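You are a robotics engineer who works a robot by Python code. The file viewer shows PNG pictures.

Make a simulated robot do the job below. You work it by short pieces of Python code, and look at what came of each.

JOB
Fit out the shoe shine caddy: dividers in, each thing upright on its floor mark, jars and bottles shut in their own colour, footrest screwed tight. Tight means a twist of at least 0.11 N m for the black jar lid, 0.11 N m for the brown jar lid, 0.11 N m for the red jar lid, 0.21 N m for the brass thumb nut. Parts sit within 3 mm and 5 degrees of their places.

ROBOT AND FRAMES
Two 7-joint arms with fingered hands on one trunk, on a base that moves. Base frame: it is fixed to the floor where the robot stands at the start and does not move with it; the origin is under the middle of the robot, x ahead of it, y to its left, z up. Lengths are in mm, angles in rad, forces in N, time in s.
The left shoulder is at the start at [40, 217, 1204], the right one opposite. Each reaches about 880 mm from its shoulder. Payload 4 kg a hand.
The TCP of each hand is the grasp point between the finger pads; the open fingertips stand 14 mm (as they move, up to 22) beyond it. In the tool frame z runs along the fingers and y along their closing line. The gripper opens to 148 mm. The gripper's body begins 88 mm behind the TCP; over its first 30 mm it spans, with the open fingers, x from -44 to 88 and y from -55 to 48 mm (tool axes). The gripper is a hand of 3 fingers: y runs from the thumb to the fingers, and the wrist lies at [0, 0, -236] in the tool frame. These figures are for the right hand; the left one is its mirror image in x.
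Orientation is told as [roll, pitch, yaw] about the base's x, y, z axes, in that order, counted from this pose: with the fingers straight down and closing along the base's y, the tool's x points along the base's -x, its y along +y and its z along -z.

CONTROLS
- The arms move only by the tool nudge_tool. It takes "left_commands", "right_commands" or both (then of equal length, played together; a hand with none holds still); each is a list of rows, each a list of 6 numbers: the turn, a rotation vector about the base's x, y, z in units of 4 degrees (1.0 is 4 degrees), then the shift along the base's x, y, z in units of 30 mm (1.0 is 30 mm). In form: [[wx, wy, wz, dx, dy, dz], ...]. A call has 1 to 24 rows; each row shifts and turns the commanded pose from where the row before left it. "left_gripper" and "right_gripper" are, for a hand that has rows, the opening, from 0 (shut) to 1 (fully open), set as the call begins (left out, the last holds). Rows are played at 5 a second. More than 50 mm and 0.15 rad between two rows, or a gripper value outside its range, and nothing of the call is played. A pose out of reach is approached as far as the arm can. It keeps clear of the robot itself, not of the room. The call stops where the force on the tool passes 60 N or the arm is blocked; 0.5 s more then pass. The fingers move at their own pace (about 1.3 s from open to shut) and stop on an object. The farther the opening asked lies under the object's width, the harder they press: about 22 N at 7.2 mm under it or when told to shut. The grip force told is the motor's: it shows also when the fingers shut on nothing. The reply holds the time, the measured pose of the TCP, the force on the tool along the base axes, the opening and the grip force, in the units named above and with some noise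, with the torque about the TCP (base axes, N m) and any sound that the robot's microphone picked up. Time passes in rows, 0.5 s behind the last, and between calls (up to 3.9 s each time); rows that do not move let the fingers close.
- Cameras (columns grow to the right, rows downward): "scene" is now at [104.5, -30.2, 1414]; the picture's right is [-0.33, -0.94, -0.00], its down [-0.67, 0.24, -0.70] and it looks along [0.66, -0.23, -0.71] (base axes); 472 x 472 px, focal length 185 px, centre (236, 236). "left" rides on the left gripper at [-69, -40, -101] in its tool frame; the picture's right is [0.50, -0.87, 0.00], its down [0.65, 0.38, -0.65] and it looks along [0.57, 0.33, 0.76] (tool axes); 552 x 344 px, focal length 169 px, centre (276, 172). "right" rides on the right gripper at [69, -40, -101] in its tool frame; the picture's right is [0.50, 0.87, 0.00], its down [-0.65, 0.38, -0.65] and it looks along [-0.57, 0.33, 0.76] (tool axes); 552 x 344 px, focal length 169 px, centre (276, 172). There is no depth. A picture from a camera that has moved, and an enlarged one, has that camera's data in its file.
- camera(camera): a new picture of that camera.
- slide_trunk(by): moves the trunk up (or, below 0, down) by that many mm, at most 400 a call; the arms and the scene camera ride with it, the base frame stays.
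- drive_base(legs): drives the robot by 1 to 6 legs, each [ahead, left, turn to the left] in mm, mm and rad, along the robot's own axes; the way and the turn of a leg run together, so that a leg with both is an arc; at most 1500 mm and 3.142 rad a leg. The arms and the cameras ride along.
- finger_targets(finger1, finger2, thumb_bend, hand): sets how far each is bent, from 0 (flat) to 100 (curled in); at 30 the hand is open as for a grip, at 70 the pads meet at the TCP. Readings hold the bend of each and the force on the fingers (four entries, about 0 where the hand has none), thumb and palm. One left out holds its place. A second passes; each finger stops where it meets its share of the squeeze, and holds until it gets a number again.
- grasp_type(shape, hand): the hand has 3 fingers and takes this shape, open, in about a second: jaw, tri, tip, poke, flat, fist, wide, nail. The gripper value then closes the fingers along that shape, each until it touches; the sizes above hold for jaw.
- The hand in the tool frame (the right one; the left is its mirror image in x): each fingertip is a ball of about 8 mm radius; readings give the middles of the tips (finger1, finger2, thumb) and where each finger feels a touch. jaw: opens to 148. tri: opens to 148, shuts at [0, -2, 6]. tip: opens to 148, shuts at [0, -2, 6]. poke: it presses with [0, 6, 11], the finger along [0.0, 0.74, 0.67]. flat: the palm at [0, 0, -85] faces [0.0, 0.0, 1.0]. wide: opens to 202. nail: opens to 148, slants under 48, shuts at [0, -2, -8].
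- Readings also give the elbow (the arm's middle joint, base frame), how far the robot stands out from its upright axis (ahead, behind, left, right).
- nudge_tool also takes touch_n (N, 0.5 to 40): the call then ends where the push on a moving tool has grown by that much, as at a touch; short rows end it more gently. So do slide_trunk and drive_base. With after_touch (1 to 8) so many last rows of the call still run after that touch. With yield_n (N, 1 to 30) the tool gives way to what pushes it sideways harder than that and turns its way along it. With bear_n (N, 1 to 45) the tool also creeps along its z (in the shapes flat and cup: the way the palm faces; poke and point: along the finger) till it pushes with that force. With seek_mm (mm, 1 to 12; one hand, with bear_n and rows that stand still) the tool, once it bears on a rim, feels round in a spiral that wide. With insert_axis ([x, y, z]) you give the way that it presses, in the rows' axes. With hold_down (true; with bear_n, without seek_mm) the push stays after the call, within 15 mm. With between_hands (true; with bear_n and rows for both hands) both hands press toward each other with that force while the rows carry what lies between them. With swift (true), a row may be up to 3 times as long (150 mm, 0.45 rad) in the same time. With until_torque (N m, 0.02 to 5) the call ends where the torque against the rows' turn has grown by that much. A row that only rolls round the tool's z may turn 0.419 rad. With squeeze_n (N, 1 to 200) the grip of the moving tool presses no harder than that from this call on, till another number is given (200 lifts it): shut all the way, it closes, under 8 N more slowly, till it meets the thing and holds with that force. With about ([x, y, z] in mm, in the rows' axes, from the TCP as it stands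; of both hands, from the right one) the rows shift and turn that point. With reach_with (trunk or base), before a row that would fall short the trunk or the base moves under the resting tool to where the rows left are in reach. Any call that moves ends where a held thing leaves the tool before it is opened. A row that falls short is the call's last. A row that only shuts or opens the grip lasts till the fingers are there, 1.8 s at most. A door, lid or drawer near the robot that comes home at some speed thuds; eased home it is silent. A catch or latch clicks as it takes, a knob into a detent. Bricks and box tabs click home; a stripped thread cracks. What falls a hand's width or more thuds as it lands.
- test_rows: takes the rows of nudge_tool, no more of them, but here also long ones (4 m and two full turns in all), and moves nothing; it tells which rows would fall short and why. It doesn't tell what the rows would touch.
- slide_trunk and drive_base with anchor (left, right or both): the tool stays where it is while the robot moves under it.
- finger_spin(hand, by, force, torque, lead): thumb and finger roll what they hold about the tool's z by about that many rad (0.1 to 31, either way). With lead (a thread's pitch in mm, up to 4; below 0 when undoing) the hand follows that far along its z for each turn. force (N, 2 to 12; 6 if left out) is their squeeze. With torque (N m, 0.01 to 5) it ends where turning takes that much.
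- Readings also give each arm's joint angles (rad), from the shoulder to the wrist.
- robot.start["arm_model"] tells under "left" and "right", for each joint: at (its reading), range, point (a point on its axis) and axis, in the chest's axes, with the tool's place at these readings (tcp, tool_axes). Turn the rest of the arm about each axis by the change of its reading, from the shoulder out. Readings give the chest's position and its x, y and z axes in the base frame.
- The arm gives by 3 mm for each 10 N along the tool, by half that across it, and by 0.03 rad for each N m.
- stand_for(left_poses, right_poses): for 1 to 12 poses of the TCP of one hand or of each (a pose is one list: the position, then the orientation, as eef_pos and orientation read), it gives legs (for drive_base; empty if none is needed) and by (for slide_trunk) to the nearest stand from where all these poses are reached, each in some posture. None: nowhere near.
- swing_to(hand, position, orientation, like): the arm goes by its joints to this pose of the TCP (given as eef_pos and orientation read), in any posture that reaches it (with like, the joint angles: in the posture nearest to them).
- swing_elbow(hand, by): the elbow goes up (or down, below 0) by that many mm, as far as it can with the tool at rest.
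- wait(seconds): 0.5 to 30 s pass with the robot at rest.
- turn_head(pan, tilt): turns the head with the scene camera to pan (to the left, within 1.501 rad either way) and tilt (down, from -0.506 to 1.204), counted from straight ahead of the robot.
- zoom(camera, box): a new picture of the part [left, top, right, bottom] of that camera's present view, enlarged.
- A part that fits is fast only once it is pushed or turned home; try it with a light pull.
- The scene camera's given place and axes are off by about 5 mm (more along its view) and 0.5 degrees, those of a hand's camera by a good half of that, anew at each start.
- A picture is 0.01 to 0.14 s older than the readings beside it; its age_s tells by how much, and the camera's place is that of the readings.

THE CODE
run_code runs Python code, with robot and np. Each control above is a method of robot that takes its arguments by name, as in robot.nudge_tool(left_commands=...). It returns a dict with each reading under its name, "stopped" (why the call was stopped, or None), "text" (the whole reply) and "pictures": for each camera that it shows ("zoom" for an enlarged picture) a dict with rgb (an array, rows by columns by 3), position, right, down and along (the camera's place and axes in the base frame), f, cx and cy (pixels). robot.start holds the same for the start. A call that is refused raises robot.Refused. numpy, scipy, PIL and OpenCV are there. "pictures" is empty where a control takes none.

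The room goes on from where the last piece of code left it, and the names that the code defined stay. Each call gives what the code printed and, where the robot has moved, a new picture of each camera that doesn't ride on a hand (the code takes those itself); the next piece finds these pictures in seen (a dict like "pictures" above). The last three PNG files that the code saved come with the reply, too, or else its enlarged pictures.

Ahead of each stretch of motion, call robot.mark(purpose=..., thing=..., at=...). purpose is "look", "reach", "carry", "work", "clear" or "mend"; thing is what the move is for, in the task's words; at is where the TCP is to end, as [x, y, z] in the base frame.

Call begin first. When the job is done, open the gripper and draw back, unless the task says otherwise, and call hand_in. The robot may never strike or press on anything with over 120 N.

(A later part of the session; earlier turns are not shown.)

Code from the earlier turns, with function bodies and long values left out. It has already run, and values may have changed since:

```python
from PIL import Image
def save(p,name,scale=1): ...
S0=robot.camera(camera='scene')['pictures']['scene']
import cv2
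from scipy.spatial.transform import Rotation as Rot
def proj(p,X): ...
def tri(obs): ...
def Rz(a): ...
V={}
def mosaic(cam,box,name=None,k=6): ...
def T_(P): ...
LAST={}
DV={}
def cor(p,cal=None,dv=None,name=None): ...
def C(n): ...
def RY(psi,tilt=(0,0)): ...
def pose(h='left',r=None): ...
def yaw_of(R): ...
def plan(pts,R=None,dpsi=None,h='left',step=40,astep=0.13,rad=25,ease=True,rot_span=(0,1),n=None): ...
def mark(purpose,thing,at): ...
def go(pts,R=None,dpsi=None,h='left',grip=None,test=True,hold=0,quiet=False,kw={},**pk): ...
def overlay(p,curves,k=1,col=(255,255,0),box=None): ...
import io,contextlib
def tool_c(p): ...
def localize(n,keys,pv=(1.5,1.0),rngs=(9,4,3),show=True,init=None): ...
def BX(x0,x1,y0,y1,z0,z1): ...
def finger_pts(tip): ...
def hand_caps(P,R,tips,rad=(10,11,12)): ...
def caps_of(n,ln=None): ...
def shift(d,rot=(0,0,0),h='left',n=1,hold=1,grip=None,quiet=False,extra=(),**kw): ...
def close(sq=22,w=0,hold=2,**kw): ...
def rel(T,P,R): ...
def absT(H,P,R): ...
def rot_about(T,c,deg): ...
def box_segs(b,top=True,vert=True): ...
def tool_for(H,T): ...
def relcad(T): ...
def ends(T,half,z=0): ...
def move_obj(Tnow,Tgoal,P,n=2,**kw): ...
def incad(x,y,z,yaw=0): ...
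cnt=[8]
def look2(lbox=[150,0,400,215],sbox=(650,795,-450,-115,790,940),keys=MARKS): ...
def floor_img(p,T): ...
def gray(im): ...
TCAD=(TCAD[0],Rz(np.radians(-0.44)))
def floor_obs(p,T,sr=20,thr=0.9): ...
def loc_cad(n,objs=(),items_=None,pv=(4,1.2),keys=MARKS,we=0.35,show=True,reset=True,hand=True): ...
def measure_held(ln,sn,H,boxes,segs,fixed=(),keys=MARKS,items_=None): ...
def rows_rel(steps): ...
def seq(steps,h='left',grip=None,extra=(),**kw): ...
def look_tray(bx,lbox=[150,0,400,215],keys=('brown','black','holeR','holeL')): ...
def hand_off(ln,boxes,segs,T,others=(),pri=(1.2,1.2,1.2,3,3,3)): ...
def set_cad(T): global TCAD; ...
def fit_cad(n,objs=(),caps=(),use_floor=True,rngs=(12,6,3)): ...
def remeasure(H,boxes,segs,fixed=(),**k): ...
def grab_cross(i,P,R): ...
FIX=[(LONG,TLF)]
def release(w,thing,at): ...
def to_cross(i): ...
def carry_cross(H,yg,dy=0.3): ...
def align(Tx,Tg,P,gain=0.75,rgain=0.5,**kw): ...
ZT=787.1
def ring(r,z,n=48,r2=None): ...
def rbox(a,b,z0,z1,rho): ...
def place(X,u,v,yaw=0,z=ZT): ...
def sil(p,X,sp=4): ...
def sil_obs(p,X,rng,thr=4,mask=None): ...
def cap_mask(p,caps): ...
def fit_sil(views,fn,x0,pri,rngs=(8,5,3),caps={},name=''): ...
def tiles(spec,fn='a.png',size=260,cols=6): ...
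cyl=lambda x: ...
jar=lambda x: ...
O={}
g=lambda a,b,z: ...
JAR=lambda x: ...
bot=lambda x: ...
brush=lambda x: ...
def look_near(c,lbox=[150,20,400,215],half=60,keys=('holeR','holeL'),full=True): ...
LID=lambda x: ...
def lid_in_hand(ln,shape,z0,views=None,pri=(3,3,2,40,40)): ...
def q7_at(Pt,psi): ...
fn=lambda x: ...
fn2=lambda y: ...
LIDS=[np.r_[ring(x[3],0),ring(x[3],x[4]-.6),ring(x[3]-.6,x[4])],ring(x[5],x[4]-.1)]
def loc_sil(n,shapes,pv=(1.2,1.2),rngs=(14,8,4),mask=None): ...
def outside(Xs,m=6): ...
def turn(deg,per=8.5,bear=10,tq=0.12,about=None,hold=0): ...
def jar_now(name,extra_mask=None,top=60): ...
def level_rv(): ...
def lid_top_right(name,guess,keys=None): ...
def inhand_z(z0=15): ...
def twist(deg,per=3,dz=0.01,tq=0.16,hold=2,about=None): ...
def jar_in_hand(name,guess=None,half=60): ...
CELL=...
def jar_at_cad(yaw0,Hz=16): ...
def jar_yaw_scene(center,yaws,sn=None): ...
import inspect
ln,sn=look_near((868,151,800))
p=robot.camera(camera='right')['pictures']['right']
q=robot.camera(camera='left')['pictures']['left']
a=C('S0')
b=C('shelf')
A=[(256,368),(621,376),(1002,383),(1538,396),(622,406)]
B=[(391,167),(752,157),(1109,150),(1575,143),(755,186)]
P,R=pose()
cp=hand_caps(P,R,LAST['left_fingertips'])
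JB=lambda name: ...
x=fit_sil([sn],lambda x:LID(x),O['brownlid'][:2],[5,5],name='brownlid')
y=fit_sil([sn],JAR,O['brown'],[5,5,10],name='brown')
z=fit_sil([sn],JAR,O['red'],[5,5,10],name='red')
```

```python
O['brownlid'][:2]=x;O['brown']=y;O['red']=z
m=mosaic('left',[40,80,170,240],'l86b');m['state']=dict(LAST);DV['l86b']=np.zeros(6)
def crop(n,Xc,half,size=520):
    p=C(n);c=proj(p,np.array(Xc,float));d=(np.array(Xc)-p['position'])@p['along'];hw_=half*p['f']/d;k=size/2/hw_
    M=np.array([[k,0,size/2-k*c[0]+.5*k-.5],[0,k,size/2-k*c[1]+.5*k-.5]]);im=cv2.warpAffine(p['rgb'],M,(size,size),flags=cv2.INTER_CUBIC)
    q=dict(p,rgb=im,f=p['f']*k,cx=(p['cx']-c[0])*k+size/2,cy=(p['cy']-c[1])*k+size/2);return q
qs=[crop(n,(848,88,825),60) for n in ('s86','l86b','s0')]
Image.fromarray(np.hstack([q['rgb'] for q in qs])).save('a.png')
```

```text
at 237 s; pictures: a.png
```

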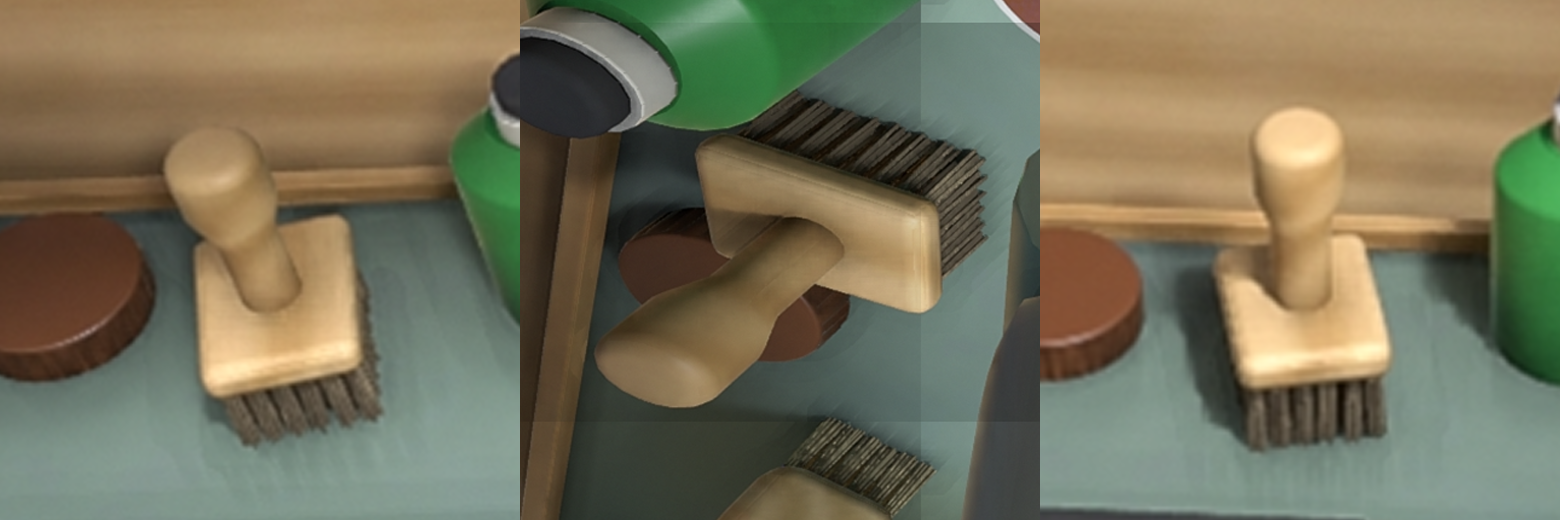

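```python
a,b,c=qs
print('top',tri([(a,212,162,1),(b,655-520,368,1),(c,1296-1040,138,1)]))
print('stem base',tri([(a,270,283,1),(b,805-520,243,1),(c,1303-1040,288,1)]))
# corners of the block (top)
print('FL',tri([(a,205,378,1),(b,925-520,310,1),(c,1240-1040,368,1)]))
print('FR',tri([(a,360,350,1),(b,930-520,213,1),(c,1388-1040,352,1)]))
print('BR',tri([(a,345,218,1),(b,700-520,148,1),(c,1360-1040,237,1)]))
daub=lambda x:[place(rbox(x[3],x[4],x[5],x[6],3),x[0],x[1],x[2]),place(np.r_[ring(x[7]-2,x[8]-24),ring(x[7]-.4,x[8]-18),ring(x[7],x[8]-6),ring(x[7]-1.5,x[8]-2),ring(x[7]-5,x[8])],x[0],x[1])]
xd=fit_sil(['s86','l86b','s0'],daub,[848,88,8,43,35,22,34,10.5,84],[5,5,10,5,5,5,5,3,5],rngs=(12,8,4),name='dauber')
tiles([(n,daub(xd)) for n in ('s86','l86b','s0')],size=450,cols=3)
```

```text
top (array([847.1,  88. , 860.1]), array([0.8, 0.6, 0.2]))
stem base (array([847.1,  87.6, 818. ]), array([0.1, 0.4, 0.4]))
FL (array([822.6,  99.6, 813.3]), array([0.4, 0.1, 0.3]))
FR (array([829.4,  65.7, 813.3]), array([0.6, 0.8, 1. ]))
BR (array([871. ,  75.9, 814.5]), array([0.8, 0.9, 0.1]))
dauber [846.8, 87.9, 13.3, 44.9, 33.8, 20.0, 29.6, 10.5, 77.9] med 0.74 361
at 237 s; pictures: a.png
```

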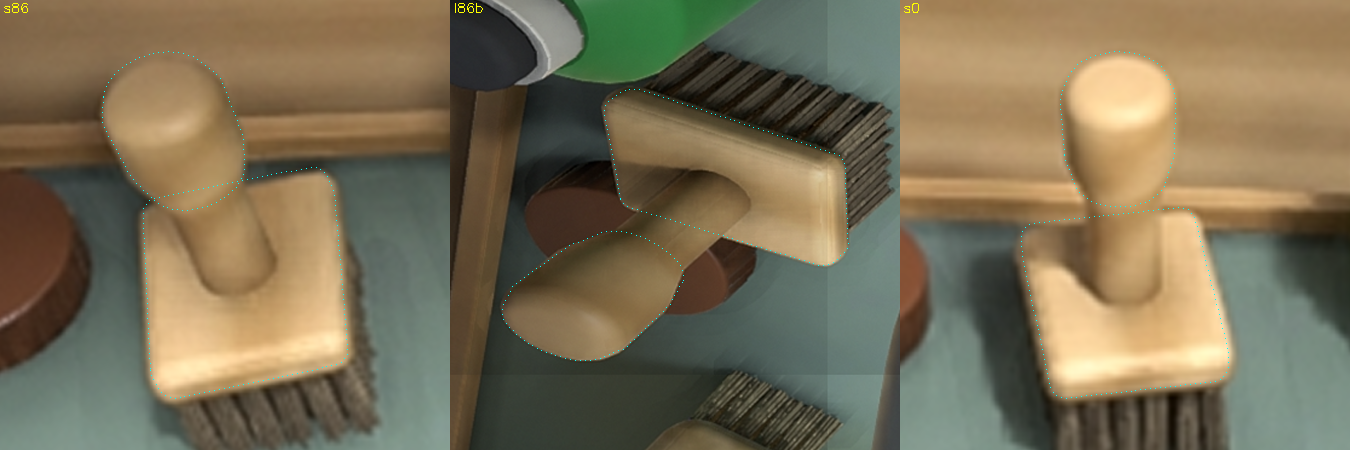

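```python
O['daub']=xd
def sd_box(X,c,yaw,a,b,z0,z1):
    Y=(X-[c[0],c[1],(z0+z1)/2])@Rz(np.radians(yaw));q=np.abs(Y)-[a/2,b/2,(z1-z0)/2]
    return np.linalg.norm(np.maximum(q,0),axis=1)+np.minimum(q.max(1),0)
def sd_cyl(X,c,r,z0,z1):
    q=np.c_[np.hypot(X[:,0]-c[0],X[:,1]-c[1])-r,np.abs(X[:,2]-(z0+z1)/2)-(z1-z0)/2]
    return np.linalg.norm(np.maximum(q,0),axis=1)+np.minimum(q.max(1),0)
cyaw=lambda:np.degrees(np.arctan2(TCAD[1][1,0],TCAD[1][0,0]))
cpt=lambda x,y:(TCAD[0]+TCAD[1]@[x,y,0])[:2]
ZF=796.4
PLACED={'black'}   # things now in the caddy
CELLOF={'black':'BLACK','brown':'BROWN','red':'RED','blueb':'BLUE','greenb':'GREEN','daub':'DAUB','dark':'DARK','pale':'PALE'}
GONE={'blacklid'}
def obstacles():
    ob={}
    def where(k,yi):
        if k in PLACED: return cpt(*CELL[CELLOF[k]]),cyaw()+(90 if k=='daub' else 0),ZF
        return O[k][:2],O[k][yi],ZT
    for k in('black','brown','red'):
        c,y,z=where(k,2);ob[k]=lambda X,c=c,y=y,z=z,k=k:np.minimum(sd_box(X,c,y,47.2-15.6,47.2-15.6,z+7.8,z+42-7.8)-7.8,sd_cyl(X,c,22.6 if k+'lid' in GONE else 19,z+42,z+(55 if k+'lid' in GONE else 51.3)))
    for k in('blueb','greenb'):
        c,y,z=where(k,9);ob[k]=lambda X,c=c,y=y,z=z,k=k:np.minimum.reduce([sd_box(X,c,y,.1,10,z,z+52-19)-19.2,sd_cyl(X,c,19,z,z+53),sd_cyl(X,c,14 if k[:-1]+'cap' in GONE else 10,z,z+(80 if k[:-1]+'cap' in GONE else 73.5))])
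    for k in('dark','pale'):
        c,y,z=where(k,2);ob[k]=lambda X,c=c,y=y,z=z,k=k:sd_box(X,c,y,O[k][3],O[k][4],z,z+46.5)
    c,y,z=where('daub',2);ob['daub']=lambda X,c=c,y=y,z=z:np.minimum(sd_box(X,c,y,45,34,z,z+30),sd_cyl(X,c,10.5,z,z+78))
    for k,(r,h) in dict(brownlid=(22.6,12.5),redlid=(22.6,12.5),bluecap=(14,19.3),greencap=(14,19.3),nut1=(14,13),nut2=(14,13)).items():
        if k not in GONE: ob[k]=lambda X,k=k,r=r,h=h:sd_cyl(X,O[k],r,ZT,ZT+h)
    for s in(1,-1):
        ob['post%+d'%s]=lambda X,s=s:np.minimum(sd_box(X,cpt(0,s*152.5),cyaw(),50.6,13.7,787,917),sd_cyl(X,cpt(0,s*152.6),3,900,937.6))
    ob['caddy']=lambda X:sd_box(X,cpt(0,0),cyaw(),122,319,780,826.4)
    ob['tabs']=lambda X:np.minimum.reduce([sd_box(X,cpt(-24.5,y),cyaw(),26,5,800,ZF+44) for y in(-35.35,25.65,86.65)]+[sd_box(X,cpt(6.5,-92),cyaw(),5,26,800,ZF+44)])
    ob['shelf']=lambda X:sd_box(X,(1030,0),0,290,1500,1178,1203)
    ob['rim']=lambda X:np.minimum.reduce([sd_box(X,(895,141),0,8,461,780,791.3),sd_box(X,(548,141),0,8,461,780,791.3),sd_box(X,(721,-85),0,355,8,780,791.3),sd_box(X,(721,368),0,355,8,780,791.3)])
    if 'foot' not in GONE: ob['foot']=lambda X:sd_box(X,(763.6,167.6),0,50,335,780,801)
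    ob['bars']=lambda X:np.minimum(sd_box(X,(595,88),0,52,9,780,800),sd_box(X,(595,297),0,52,9,780,800))
    return ob
def hand_sph(w):
    r=w/2+8;S=[]
    for t in ([-r*.866,r*.5,5.5],[r*.866,r*.5,5.5],[0,-r,5.5]):
        q=finger_pts(t)
        for i,rad in enumerate((9,10.5,12)):
            for f in np.linspace(0,1,5): S.append([*(q[i]+(q[i+1]-q[i])*f),rad])
    S+=[[0,0,z,50] for z in(-135,-170)]+[[0,0,z,46] for z in(-210,-250)]+[[-69,-40,-112,22]]
    return np.array(S)
def clearance(Ps,Rs,w,held=None,ignore=(),top=6,sub=3):
    S=hand_sph(w) if w is not None else np.zeros((0,4))
    if held is not None: S=np.r_[S,np.c_[held,np.zeros(len(held))]]
    ob=obstacles();res={}
    for i in range(len(Ps)):
        for f in (np.arange(sub)/sub if i<len(Ps)-1 else [0]):
            P=Ps[i] if f==0 else Ps[i]+(Ps[i+1]-Ps[i])*f
            R=Rs[i] if f==0 else Rot.from_rotvec(Rot.from_matrix(Rs[i+1]@Rs[i].T).as_rotvec()*f).as_matrix()@Rs[i]
            X=S[:,:3]@R.T+P
            for k,fn in ob.items():
                if k in ignore: continue
                d=(fn(X)-S[:,3]).min()
                if k not in res or d<res[k][0]: res[k]=(d,P.round())
    print('clear:',[(k,round(float(v[0]),1),v[1].astype(int).tolist()) for k,v in sorted(res.items(),key=lambda kv:kv[1][0])[:top]],len(Ps)-1,'rows')
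def chk(pts,R=None,dpsi=None,w=50,held=None,ignore=(),**pk):
    Ps,Rs=plan(pts,R,dpsi,'left',**pk);clearance(Ps,Rs,w,held,ignore)
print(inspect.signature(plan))
pts=[(702,-167,978),(775,40,965),(812,165,880),(860,158,845),(866.5,151.3,826)]
chk(pts,RY(150),169,54,rot_span=(0.08,0.8))
clearance([np.array([866.5,151.3,801.5])],[RY(150)],52)
```

```text
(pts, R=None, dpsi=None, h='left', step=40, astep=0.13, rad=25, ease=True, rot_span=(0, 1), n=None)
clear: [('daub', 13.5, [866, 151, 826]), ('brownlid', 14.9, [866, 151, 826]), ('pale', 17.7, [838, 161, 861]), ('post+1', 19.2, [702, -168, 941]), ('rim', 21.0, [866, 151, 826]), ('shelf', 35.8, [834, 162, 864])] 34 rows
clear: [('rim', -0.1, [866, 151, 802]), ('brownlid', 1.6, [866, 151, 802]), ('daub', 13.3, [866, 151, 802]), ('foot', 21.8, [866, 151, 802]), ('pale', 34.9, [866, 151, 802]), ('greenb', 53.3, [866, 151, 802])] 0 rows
at 237 s; pictures: none, as the robot has not moved
```

```python
pts=[(704,-165,976),(775,40,965),(812,165,880),(860,158,845),(866.5,151.3,822)]
pk=dict(rot_span=(0.02,0.97),astep=0.149,step=45)
chk(pts,RY(150),169,54,**pk)
mark('reach','brown jar lid',(866.5,151.3,802))
r=go(pts,RY(150),169,grip=54,kw=dict(),**pk)
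ln,sn=look_near((868,151,800),lbox=[190,20,370,215],full=False)
P,R=loc_sil(ln,LID(O['brownlid'])+daub(O['daub'])[:1])
print(P,yaw_of(R),level_rv())
a=overlay(C(ln),[],0.6);Image.fromarray(a).save('a.png')
tiles([(ln,LID(O['brownlid'])),(sn,LID(O['brownlid']))],fn='b.png',size=400,cols=2)
```

```text
clear: [('daub', 7.6, [840, 161, 860]), ('brownlid', 11.5, [866, 151, 822]), ('rim', 17.2, [866, 151, 822]), ('post+1', 19.2, [702, -168, 941]), ('pale', 22.9, [840, 161, 860]), ('foot', 34.2, [866, 151, 822])] 23 rows
t 242.3 stop None | left uvz [867.8 152.9 821.4] rpy [-0.06, -0.34, 150.12] F [-0.5 -0.4  1. ] Tq [-0.038, 0.038, -0.02] w 52.9 gf 0.1
l87 loc [  0.  -24.4 -19.8   4.8   0.3   1.3] med 0.74 320 tool [869.2 154.5 821.9]
[869.2 154.5 821.9] 150.0325436031777 [-0.2 -0.3  0. ]
at 242 s; pictures: scene, a.png, b.png
```

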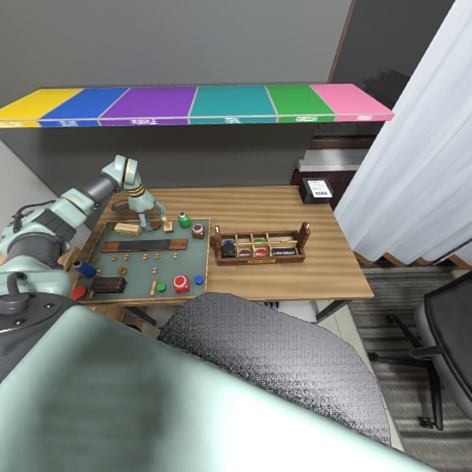

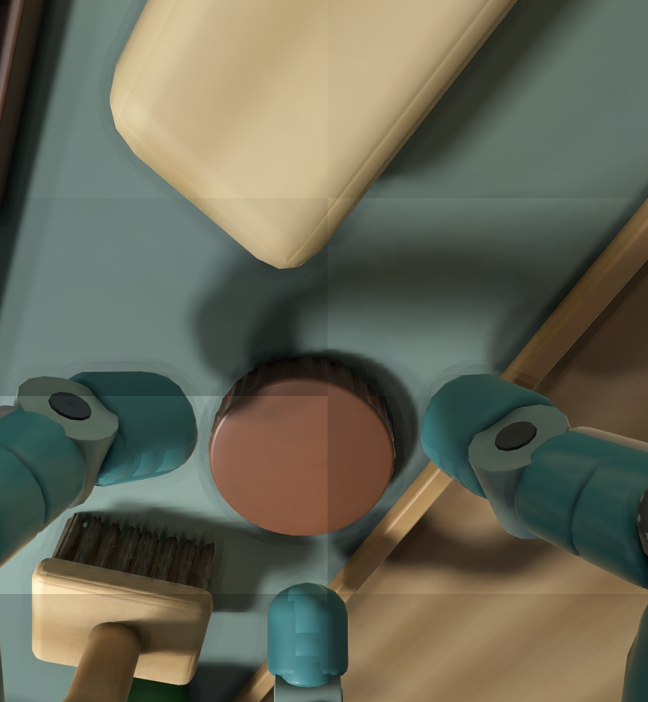

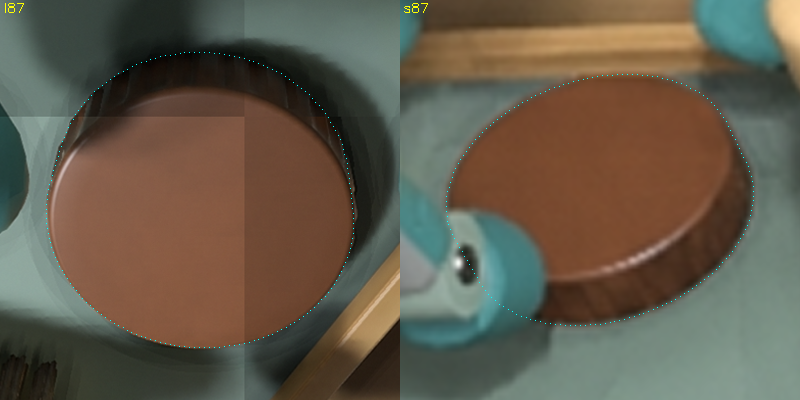

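```python
P,R=loc_sil(ln,LID(O['brownlid']),pv=(1.2,0.6))
print(P,tool_c(cor(V[ln],None,np.zeros(6)))[0],LAST['left_fingertips'])
tiles([(ln,LID(O['brownlid'])+daub(O['daub'])[:1])],fn='b.png',size=700,cols=1)
```

```text
l87 loc [0.  0.1 0.  0.4 0.4 1.5] med 0.45 205 tool [868.4 153.8 821.6]
[868.4 153.8 821.6] [867.4 154.7 822.6] [[-29.5, 16.7, 6.1], [30.2, 17.6, 5.7], [0.4, -34.5, 5.6]]
at 242 s; pictures: b.png
```

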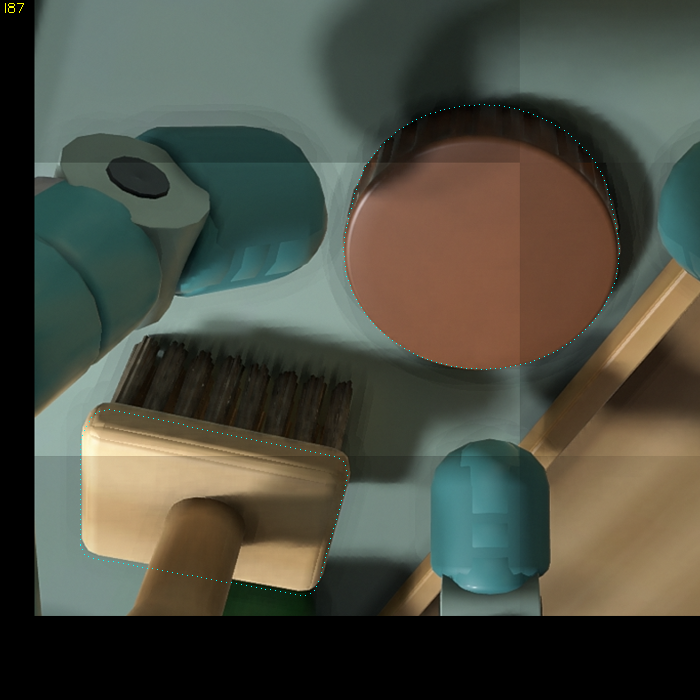

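```python
mark('reach','brown jar lid',(866.6,151.3,802))
r=seq([(-1.6,-2.2,-7),(0,0,-7),(0,0,-3),(0,0,-2),(0,0,-2),(0,0,-1.5),(0,0,-1),(0,0,1.0)],touch_n=3,after_touch=1,extra=('left_touch','left_finger forces'))
cnt[0]+=1;ln='l%d'%cnt[0];m=mosaic('left',[190,60,370,215],ln);m['state']=dict(LAST)
P,R=loc_sil(ln,LID(O['brownlid']),pv=(1.2,0.6));save(m,'a.png',0.7)
```

```text
t 244.8 stop stopped in row 8 (left hand): the force on the tool changed by as much as was asked; the commanded pose now lies on the row's line, as far along as the tool got | left uvz [865.9 151.2 801.5] rpy [-0.06, -0.23, 150.01] F [0.  0.2 1.2] Tq [-0.026, 0.011, -0.01] w 53.4 gf 0.0
    left_touch [[-29.3, 16.7, 15.0], [30.5, 15.9, 14.9], None]
    left_finger forces [0.5, 0.9, 0.2, 0.1, 0.1, 0.0]
l88 loc [ 0.1  0.   0.   0.8 -0.9 -1.1] med 0.57 219 tool [866.6 151.5 800.4]
at 245 s; pictures: scene, a.png
```

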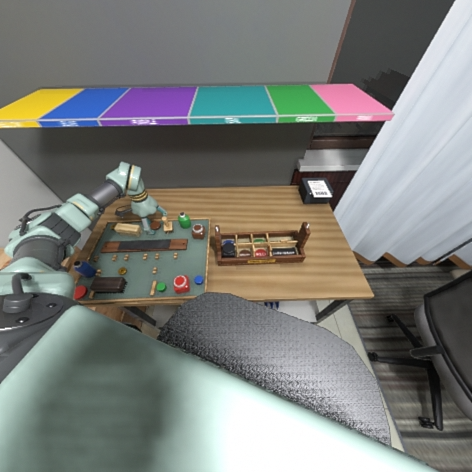

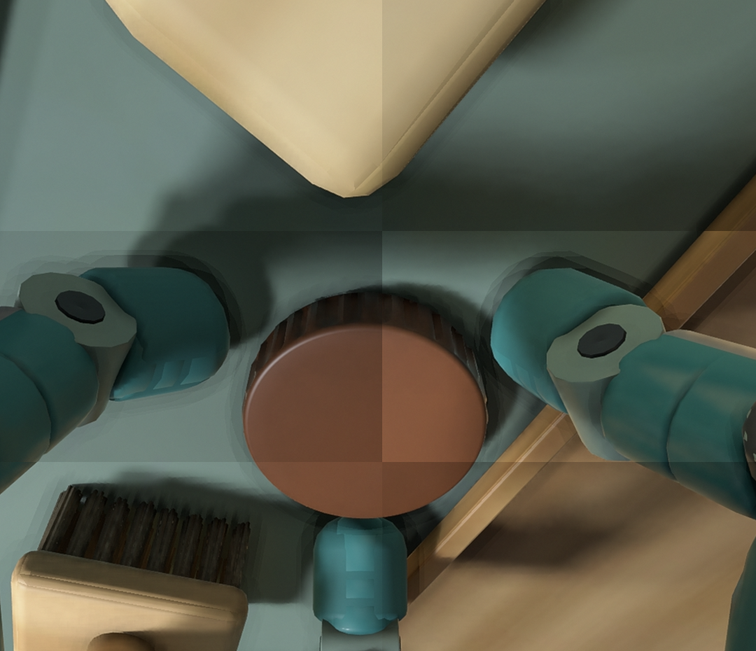

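```python
r=shift((0.4,0,0.9),hold=2,grip=0,squeeze_n=22,extra=('left_fingertips','left_finger forces','left_touch'))
x=inhand_z(15)
```

```text
t 246.7 stop None | left uvz [866.6 150.7 803.5] rpy [-0.11, -0.23, 150.01] F [-0.3  0.5  0.4] Tq [-0.033, -0.025, 0.01] w 40.5 gf 21.8
    left_fingertips [[-22.0, 14.0, 4.9], [23.8, 15.4, 5.7], [0.6, -25.7, 4.6]]
    left_finger forces [18.6, 19.1, 0.1, 0.0, 20.6, 0.0]
    left_touch [[-19.3, 11.9, 5.0], [20.4, 12.2, 4.8], [0.7, -21.0, 5.0]]
in hand [-0.4, -0.0, 13.7, -9.4, 39.0] med 0.81 199
at 247 s; pictures: scene, a.png
```

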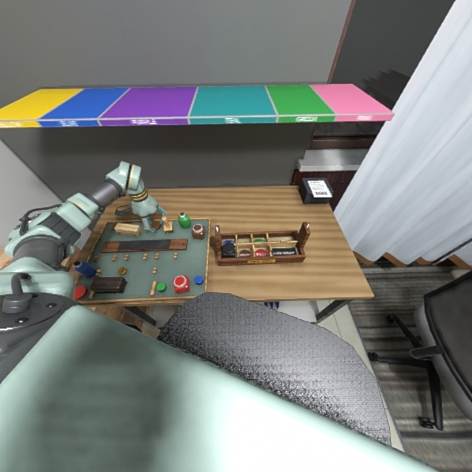

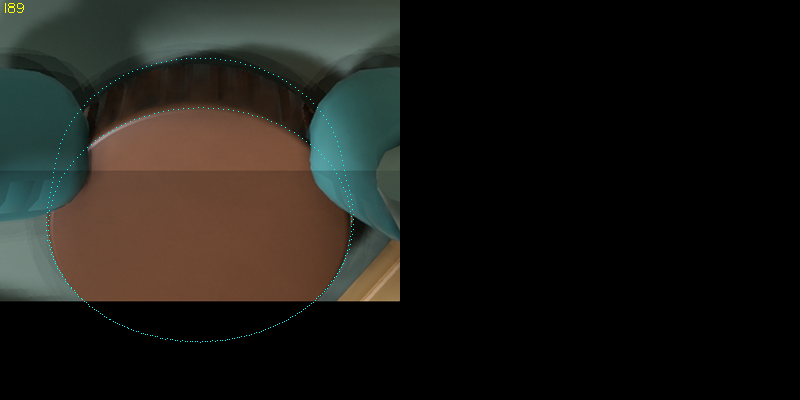

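```python
GONE.add('brownlid')
held=np.r_[ring(22.6,15),ring(22.6,3)]
pts=[(864,153,835),(820,160,872),(775,95,895),(790,-20,885),(810.2,-44.1,862)]
pk=dict(rot_span=(0.2,0.95),astep=0.14,step=35)
GONE.discard('brownlid');chk(pts,RY(245),95,41,held=held,ignore=('brownlid','rim'),**pk)
print(q7_at((810.2,-44,846),245))
```

```text
clear: [('brown', 9.3, [810, -44, 862]), ('daub', 12.6, [865, 152, 816]), ('pale', 15.7, [840, 157, 855]), ('foot', 27.0, [867, 151, 804]), ('greenb', 27.9, [809, -43, 864]), ('post+1', 33.8, [810, -44, 862])] 18 rows
([0.84, 0.82, -0.82, 1.64, -2.81, 2.2, 2.91], np.float64(0.0))
at 247 s; pictures: none, as the robot has not moved
```

```python
mark('carry','brown jar lid',(810.2,-44.1,847))
r=go(pts,RY(244),94,hold=1,**pk)
ln,sn=look_near((810,-44,850),lbox=[190,40,370,215],full=False);cp=caps_of(ln)
x,P,R=lid_in_hand(ln,LIDS,15,[sn],pri=(3,3,3,40,40));lc=P+R@x[:3];print(lc,P)
a=overlay(C(ln),[],0.6);b=overlay(C(sn),[],a.shape[0]/V[sn]['rgb'].shape[0]);h=min(len(a),len(b));Image.fromarray(np.hstack([a[:h],b[:h]])).save('b.png')
```

```text
t 250.8 stop None | left uvz [807.  -44.2 861.3] rpy [-0.06, 0.06, -116.24] F [ 0.4 -0.7  0.1] Tq [-0.017, 0.014, 0.02] w 39.9 gf 21.9
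in hand [1.0, 0.4, 15.1, 0.7, 8.8] med 0.45 363
[807.5 -42.9 846.4] [806.7 -43.7 861.4]
at 251 s; pictures: scene, a.png, b.png
```

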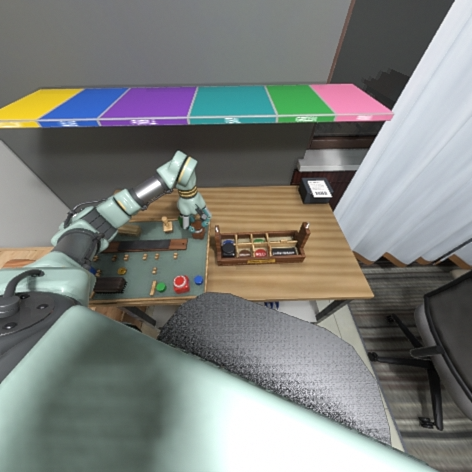

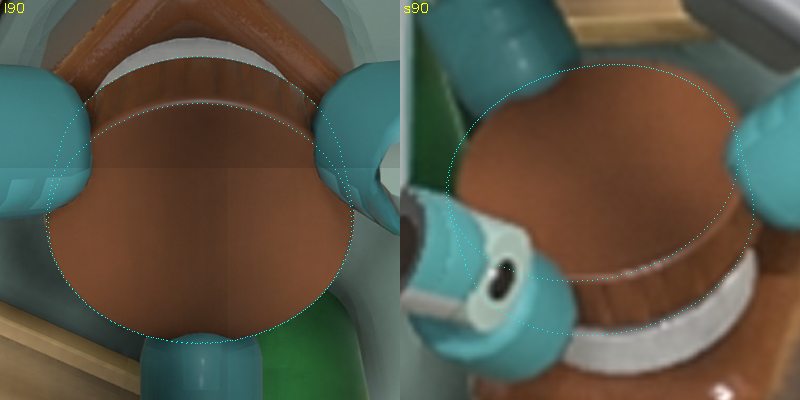

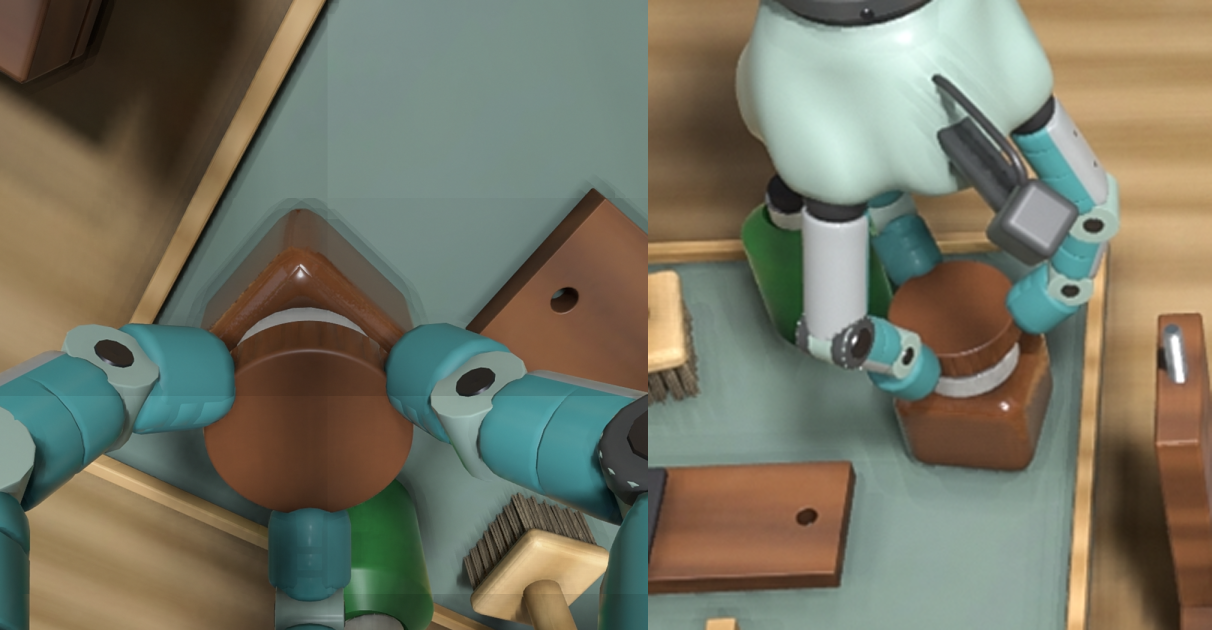

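```python
def lid_over(name,ln,sn,x):
    cp=caps_of(ln);P,R=tool_c(C(ln));held=[(X*[1,1,-1]+x[:3])@R.T+P for X in LIDS[:1]]
    P2,R2=loc_sil(ln,JAR(O[name]),pv=(1.2,0.8),rngs=(14,8,4),mask=outside(held,4));lc=P2+R2@x[:3]
    cp=caps_of(ln)
    y=fit_sil([sn],lambda y:[X+[y[0],y[1],lc[2]] for X in LIDS],lc[:2],[3,3],rngs=(6,4,3),caps={sn:cp},name='lid in scene')
    print('lid by hand cam',lc,'jar',O[name])
    tiles([(ln,JAR(O[name])),(sn,[X+[y[0],y[1],lc[2]] for X in LIDS]+JAR(O[name]))],size=500,cols=2);return lc,y
lc,y=lid_over('brown',ln,sn,x)
```

```text
l90 loc [ -0.1 -26.1  30.4   1.5  -0.4   1.2] med 0.38 206 tool [808.  -44.9 860.2]
lid in scene [809.3, -44.1] med 0.27 60
lid by hand cam [808.8 -44.1 845.2] jar [810.2 -44.1 -10.6]
at 251 s; pictures: a.png
```

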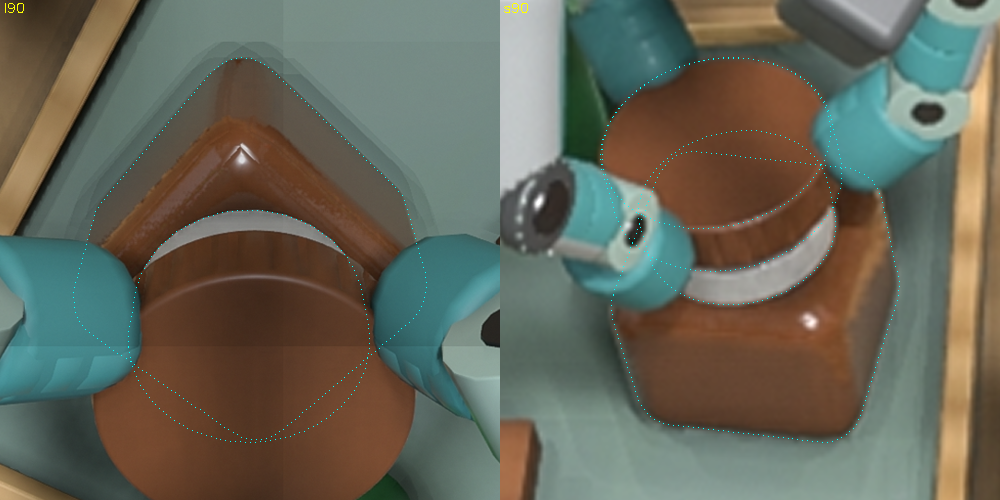

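```python
mark('carry','brown jar lid',(810,-44.5,849))
lv=level_rv()*0.5
r=seq([(1.1,0,-4,lv[0],lv[1],0),(0,0,-3),(0,0,-2),(0,0,-2),(0,0,-1.5),(0,0,-1.5),(0,0,-1.5),(0,0,-1.5)],touch_n=4,extra=('left_finger forces',))
ln,sn=look_near((810,-44,850),lbox=[190,40,370,215],full=False)
x,P,R=lid_in_hand(ln,LIDS,15,[],pri=(3,3,3,20,20));lc,y=lid_over('brown',ln,sn,x)
```

```text
t 253.2 stop stopped in row 8 (left hand): the force on the tool changed by as much as was asked; the commanded pose now lies on the row's line, as far along as the tool got | left uvz [810.5 -45.2 849.3] rpy [-0.17, 0.06, -116.24] F [0.1 0.7 1.7] Tq [0.024, 0.021, 0.0] w 40.0 gf 22.1
    left_finger forces [18.1, 19.3, 0.1, 0.1, 22.9, 0.0]
in hand [0.8, -0.1, 14.7, -5.5, 4.2] med 0.32 304
l91 loc [-0.1 -4.2 46.3  0.   1.6  0.1] med 0.62 139 tool [811.1 -45.6 848.4]
lid in scene [810.1, -45.1] med 0.35 54
lid by hand cam [811.2 -44.5 833.7] jar [810.2 -44.1 -10.6]
at 253 s; pictures: scene, a.png
```

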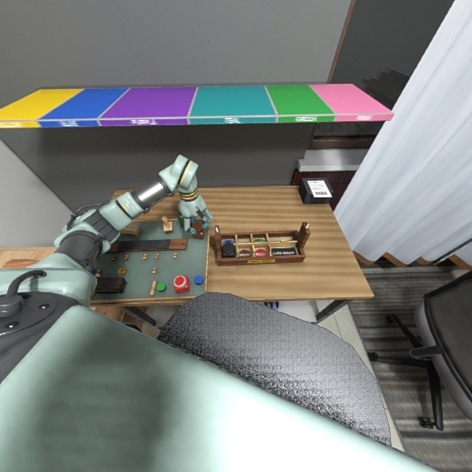

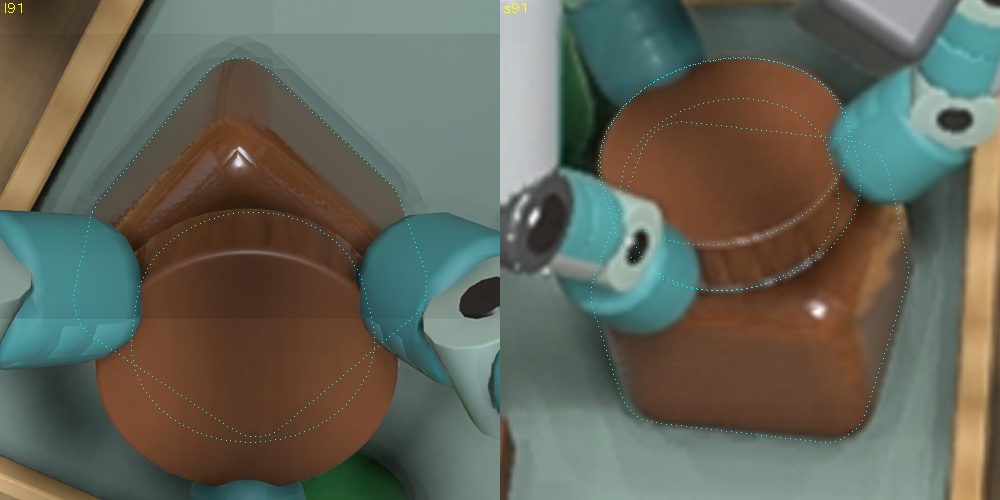

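```python
O['brown'][2]=-9
for st in ([(0,0,-0.12,0,0,-14.5)]*22,[(0,0,0,0,0,-14.5)]*22):
    try:
        t=robot.test_rows(left_commands=rows_rel(st));print(t['text'][:400])
    except Exception as e: print('REF',e)
print(LAST['left_joint angles'])
```

```text
every row is in reach
left fingertips at the last pose, as now bent (base frame): [[737.0, -383.0, 840.0], [745.0, -337.0, 840.0], [701.0, -355.0, 840.0]]
every row is in reach
left fingertips at the last pose, as now bent (base frame): [[737.0, -383.0, 842.0], [745.0, -337.0, 842.0], [701.0, -355.0, 842.0]]
[0.822, 0.817, -0.777, 1.665, -2.855, 2.246, 2.864]
at 253 s; pictures: scene
```

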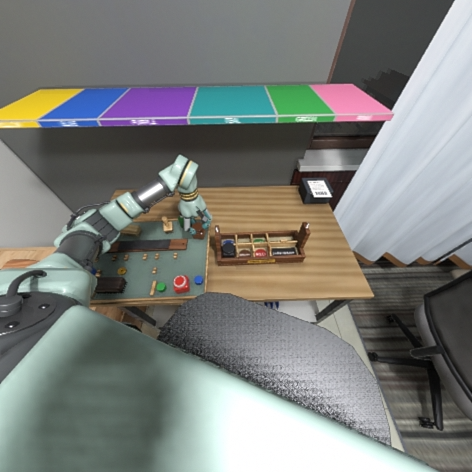

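```python
mark('work','brown jar lid',(810,-44.5,846))
st=[(0,0,-1.0,0,0,-4)]+[(0,0,-0.12,0,0,-14.6)]*22
try:
    r=seq(st,until_torque=0.08,extra=('left_finger forces','left_joint angles'))
except robot.Refused as e:
    print('REF',e)
    r=seq([(0,0,-1.0,0,0,-4)]+[(0,0,-0.07,0,0,-8.5)]*19,until_torque=0.08,extra=('left_finger forces','left_joint angles'))
x,P,R=jar_in_hand('brown')
```

```text
t 258.6 stop None | left uvz [812.2 -44.1 844.3] rpy [-0.17, 0.17, -81.35] F [-0.6  0.1  0.4] Tq [0.033, 0.025, 0.01] w 40.2 gf 21.8
    left_finger forces [21.1, 18.8, 0.1, 0.0, 20.2, 0.0]
    left_joint angles [1.456, 0.935, -1.798, 1.651, -2.103, 1.494, -2.293]
in hand [-0.5, 0.5, 13.2, -1.4, 14.6] med 0.32 302
jar (np.int64(18), array([809.3, -42.9, -18.5])) lid [811.9 -43.7 831.1] psi -81.34471879720802
at 259 s; pictures: scene, a.png
```

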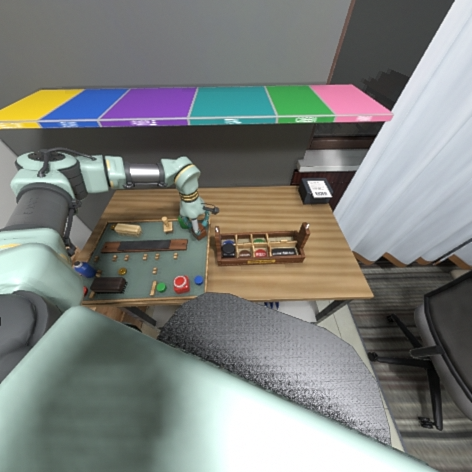

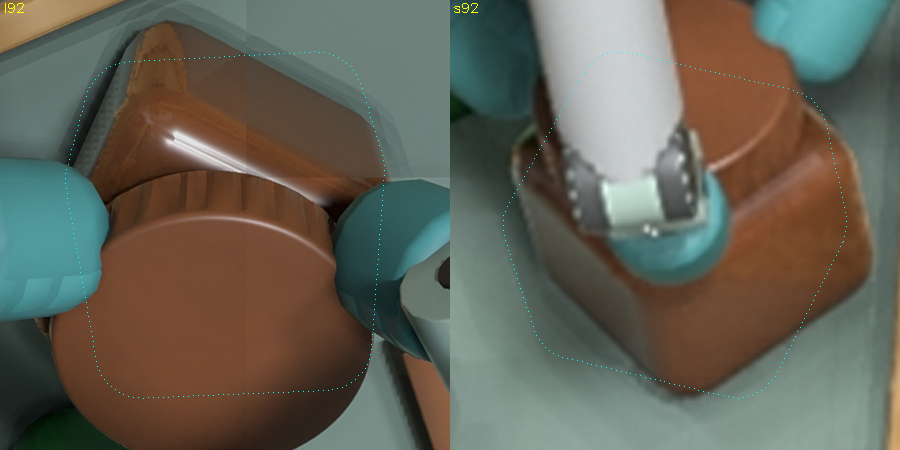

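```python
def jar_yaw(name,c=None,Hz=14,z=ZT):
    ln,sn=look_near((*O[name][:2],850) if c is None else (*c,850),lbox=[190,20,360,200],full=False);cp=caps_of(ln)
    x,P,R=lid_in_hand(ln,LIDS,Hz,[],pri=(3,3,3,10,10));lc=P+R@x[:3];held=[(X*[1,1,-1]+x[:3])@R.T+P for X in LIDS[:1]]
    best=None
    for y0 in np.arange(-45,45,7.5):
        with contextlib.redirect_stdout(io.StringIO()) as f:
            y=fit_sil([sn,ln],lambda x:JAR(x)[:1],[lc[0],lc[1],y0],[2,2,20],rngs=(8,5,3),caps={sn:cp,ln:cp})
        sc=0
        for n_ in (sn,ln):
            p=C(n_);q,n=sil_obs(p,JAR(y)[0],2,mask=lambda c_:cap_mask(p,cp)(c_)&outside(held,2)(p,c_))
            if len(q): sc+=(np.abs((n@proj(p,JAR(y)[0]).T).max(1)-np.sum(n*q,1))<1.2).sum()
        if best is None or sc>best[0]: best=(sc,y)
    O[name]=best[1];print('jar',best,'lid',lc,'psi',yaw_of(R));tiles([(ln,JAR(O[name])[:1]),(sn,JAR(O[name])[:1])],size=450,cols=2);return x,P,R
x,P,R=jar_yaw('brown');print(LAST['left_touch'],LAST['left_fingertips'])
```

```text
in hand [-0.5, 0.4, 13.2, -1.0, 15.0] med 0.32 302
jar (np.int64(116), array([811.8, -44.3,  41.3])) lid [811.9 -43.7 831.1] psi -81.34471879720802
[[-20.8, 9.8, 5.5], [18.8, 10.3, 3.6], [-0.7, -21.8, 5.0]] [[-23.2, 11.4, 5.2], [22.8, 11.8, 3.4], [0.2, -25.5, 5.2]]
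at 259 s; pictures: a.png
```

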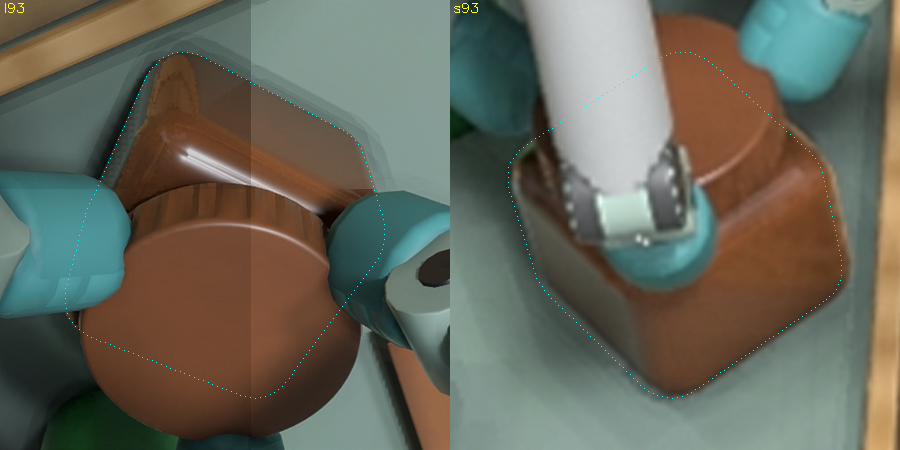

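```python
release(53,'brown jar lid',(811.8,-44.3,847))
mark('work','brown jar lid',(811.8,-44.3,847))
r=seq([(0,-0.3,2.7,0,0,3)]+[(0,0,0,0,0,14)]+[(0,0,0,0,0,22)]*13+[(0,0,0,0,0,14),(0,0,0,0,0,6)],extra=('left_finger forces','left_joint angles'))
x,P,R=jar_yaw('brown',Hz=16);print(P)
```

```text
released: w 52.3 gf 0.1 max finger force 0.1 F [-0.3, 0.4, 0.1]
t 264.0 stop None | left uvz [809.7 -44.7 846.4] rpy [0.0, -0.06, -118.42] F [ 0.2 -0.5 -0.7] Tq [-0.014, -0.017, -0.03] w 52.4 gf 0.1
    left_finger forces [0.0, 0.0, 0.0, 0.1, 0.0, 0.1]
    left_joint angles [0.89, 0.86, -0.906, 1.663, -2.714, 2.117, 2.939]
in hand [0.6, 1.9, 15.4, -14.3, 2.8] med 0.59 431
jar (np.int64(118), array([812.5, -45.2, -47.5])) lid [812.9 -45.  830.8] psi -118.32421077838043
[811.  -44.6 846.2]
at 264 s; pictures: scene, a.png
```

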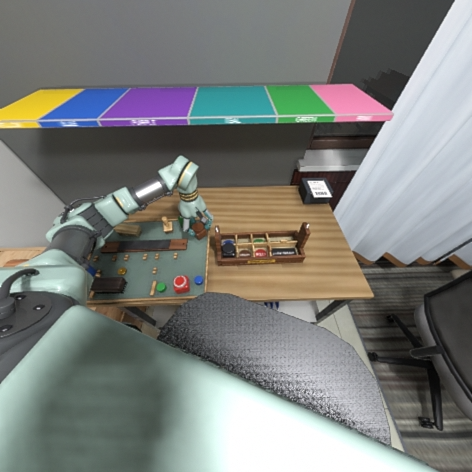

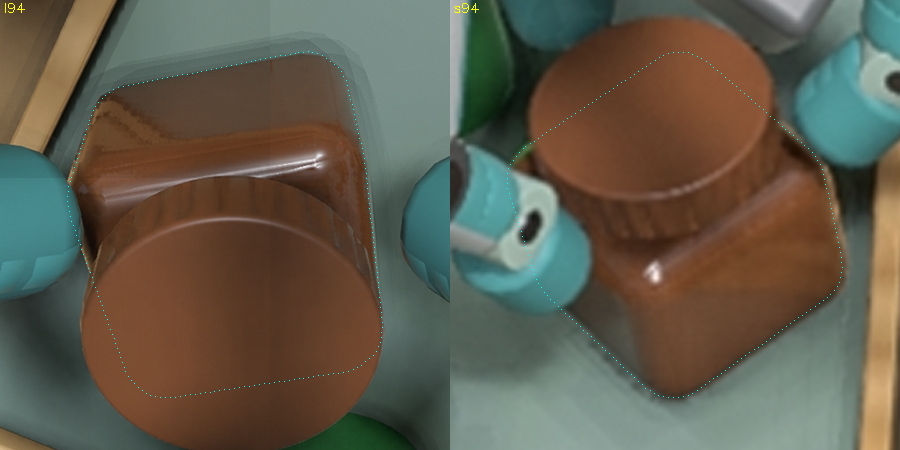

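```python
r=shift((1.4,-0.4,0.5),hold=2,grip=0,squeeze_n=22,extra=('left_fingertips','left_finger forces'))
x=inhand_z(16)
r=seq([(0,0,-0.9,0,0,-4)]+[(0,0,-0.10,0,0,-14)]*13+[(0,0,-0.06,0,0,-8)]*10,until_torque=0.08,extra=('left_finger forces','left_joint angles'))
x,P,R=jar_yaw('brown',Hz=15);print(P)
```

```text
t 265.2 stop None | left uvz [810.7 -45.8 846. ] rpy [-0.06, -0.06, -118.48] F [-1.   0.3 -0.3] Tq [-0.013, 0.005, 0.01] w 40.5 gf 22.4
    left_fingertips [[-23.7, 13.2, 4.8], [23.7, 13.6, 4.0], [0.0, -25.0, 5.2]]
    left_finger forces [19.7, 18.5, 0.0, 0.0, 19.5, 0.0]
in hand [0.5, 1.4, 15.7, 1.6, 1.0] med 0.51 222
t 270.6 stop None | left uvz [812.1 -45.3 844.4] rpy [0.0, 0.29, -24.4] F [0.3 0.6 3.1] Tq [-0.028, -0.012, 0.02] w 40.6 gf 21.7
    left_finger forces [23.2, 20.5, 0.1, 0.0, 18.3, 0.0]
    left_joint angles [1.407, 0.939, -1.719, 1.649, -2.147, 1.55, -1.326]
in hand [0.2, 2.2, 15.3, 4.5, 5.4] med 0.41 299
jar (np.int64(134), array([813.5, -43.7,  -2. ])) lid [813.1 -43.4 830.6] psi -24.390397146455843
[812.4 -45.6 845.8]
at 271 s; pictures: scene, a.png
```

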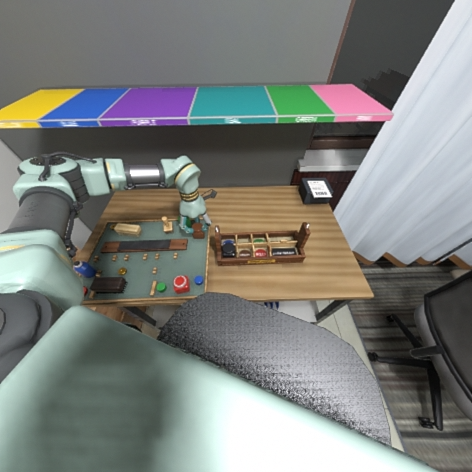

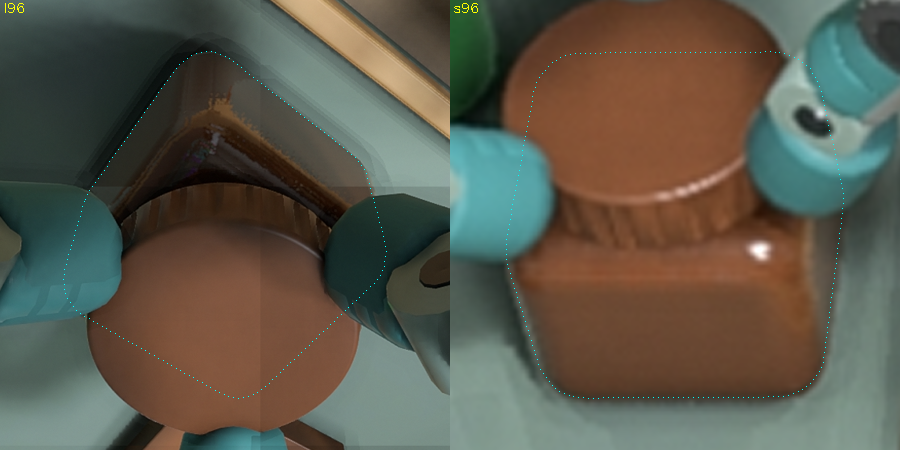

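```python
def lid_height(sn,ln,c,z=ZT,caps=None):
    cp=caps_of(ln) if caps is None else caps
    fn=lambda y:[place(rbox(47.2,47.2,0,42,7.8),y[0],y[1],y[2],z)]+[X+[y[0],y[1],z+y[3]] for X in LIDS]
    y=fit_sil([sn],fn,[*c,43],[2,2,5,3],rngs=(6,4,3),caps={sn:cp},name=sn);return (sn,fn(y))
sp=[lid_height('s91','l91',[810.2,-44.1,-9]),lid_height('s93','l93',[811.8,-44.3,41.3]),lid_height('s94','l94',[812.5,-45.2,-47.5]),lid_height('s96','l96',O['brown'])]
sp.append(lid_height('s86','l86',[*cpt(*CELL['BLACK']),0.6],ZF))
tiles(sp,size=330,cols=5)
```

```text
s91 [809.9, -45.1, -9.6, 46.8] med 0.26 95
s93 [811.9, -45.7, 40.6, 44.3] med 0.32 81
s94 [812.0, -46.2, -48.4, 44.2] med 0.41 121
s96 [812.3, -44.1, -6.8, 43.3] med 0.44 101
s86 [700.9, -167.0, 2.4, 44.5] med 0.53 159
at 271 s; pictures: a.png
```

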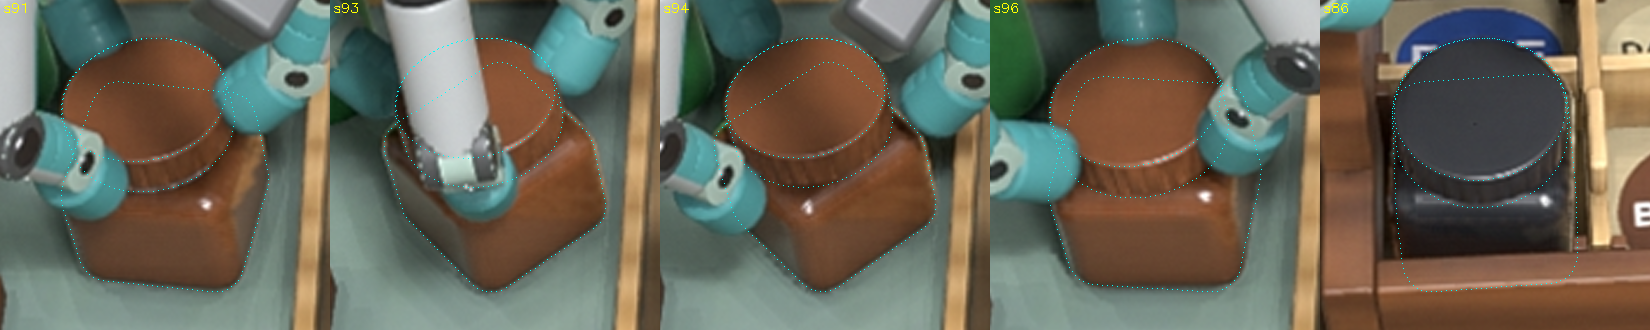

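```python
GONE.add('brownlid')
def jar_pts(Hz,rel_yaw):
    X=np.r_[rbox(47.2,47.2,0,42,7.8)[::3],ring(22.6,55)]@Rz(np.radians(rel_yaw)).T+[0,0,-Hz-42.5]
    return X
P,R=pose();jy=-2.5;rel_y=jy-yaw_of(R);held=(jar_pts(15.3,jy))@R
cB=cpt(*CELL['BROWN']);psi1=cyaw()+180-rel_y;print(cB,psi1)
off=RY(psi1)@[0.2,2.2,0]
pts=[(812.4,-47,895),(812,-150,915),(775,-222,915),(cB[0]-off[0],cB[1]-off[1],908)]
pk=dict(rot_span=(0.1,0.97),astep=0.149,step=35,rad=35)
chk(pts,RY(psi1),psi1-yaw_of(R),41,held=held,ignore=('brown','rim'),**pk)
print(q7_at(pts[-1],psi1))
```

```text
[ 702.1 -226.9] 158.68115318620534
clear: [('post+1', 8.1, [812, -117, 909]), ('tabs', 12.5, [704, -225, 908]), ('black', 12.7, [720, -224, 910]), ('foot', 22.9, [812, -45, 844]), ('caddy', 23.7, [703, -225, 908]), ('shelf', 28.1, [812, -121, 909])] 27 rows
([1.18, 0.53, -1.21, 1.87, -2.68, 2.27, 2.01], np.float64(0.0))
at 271 s; pictures: none, as the robot has not moved
```

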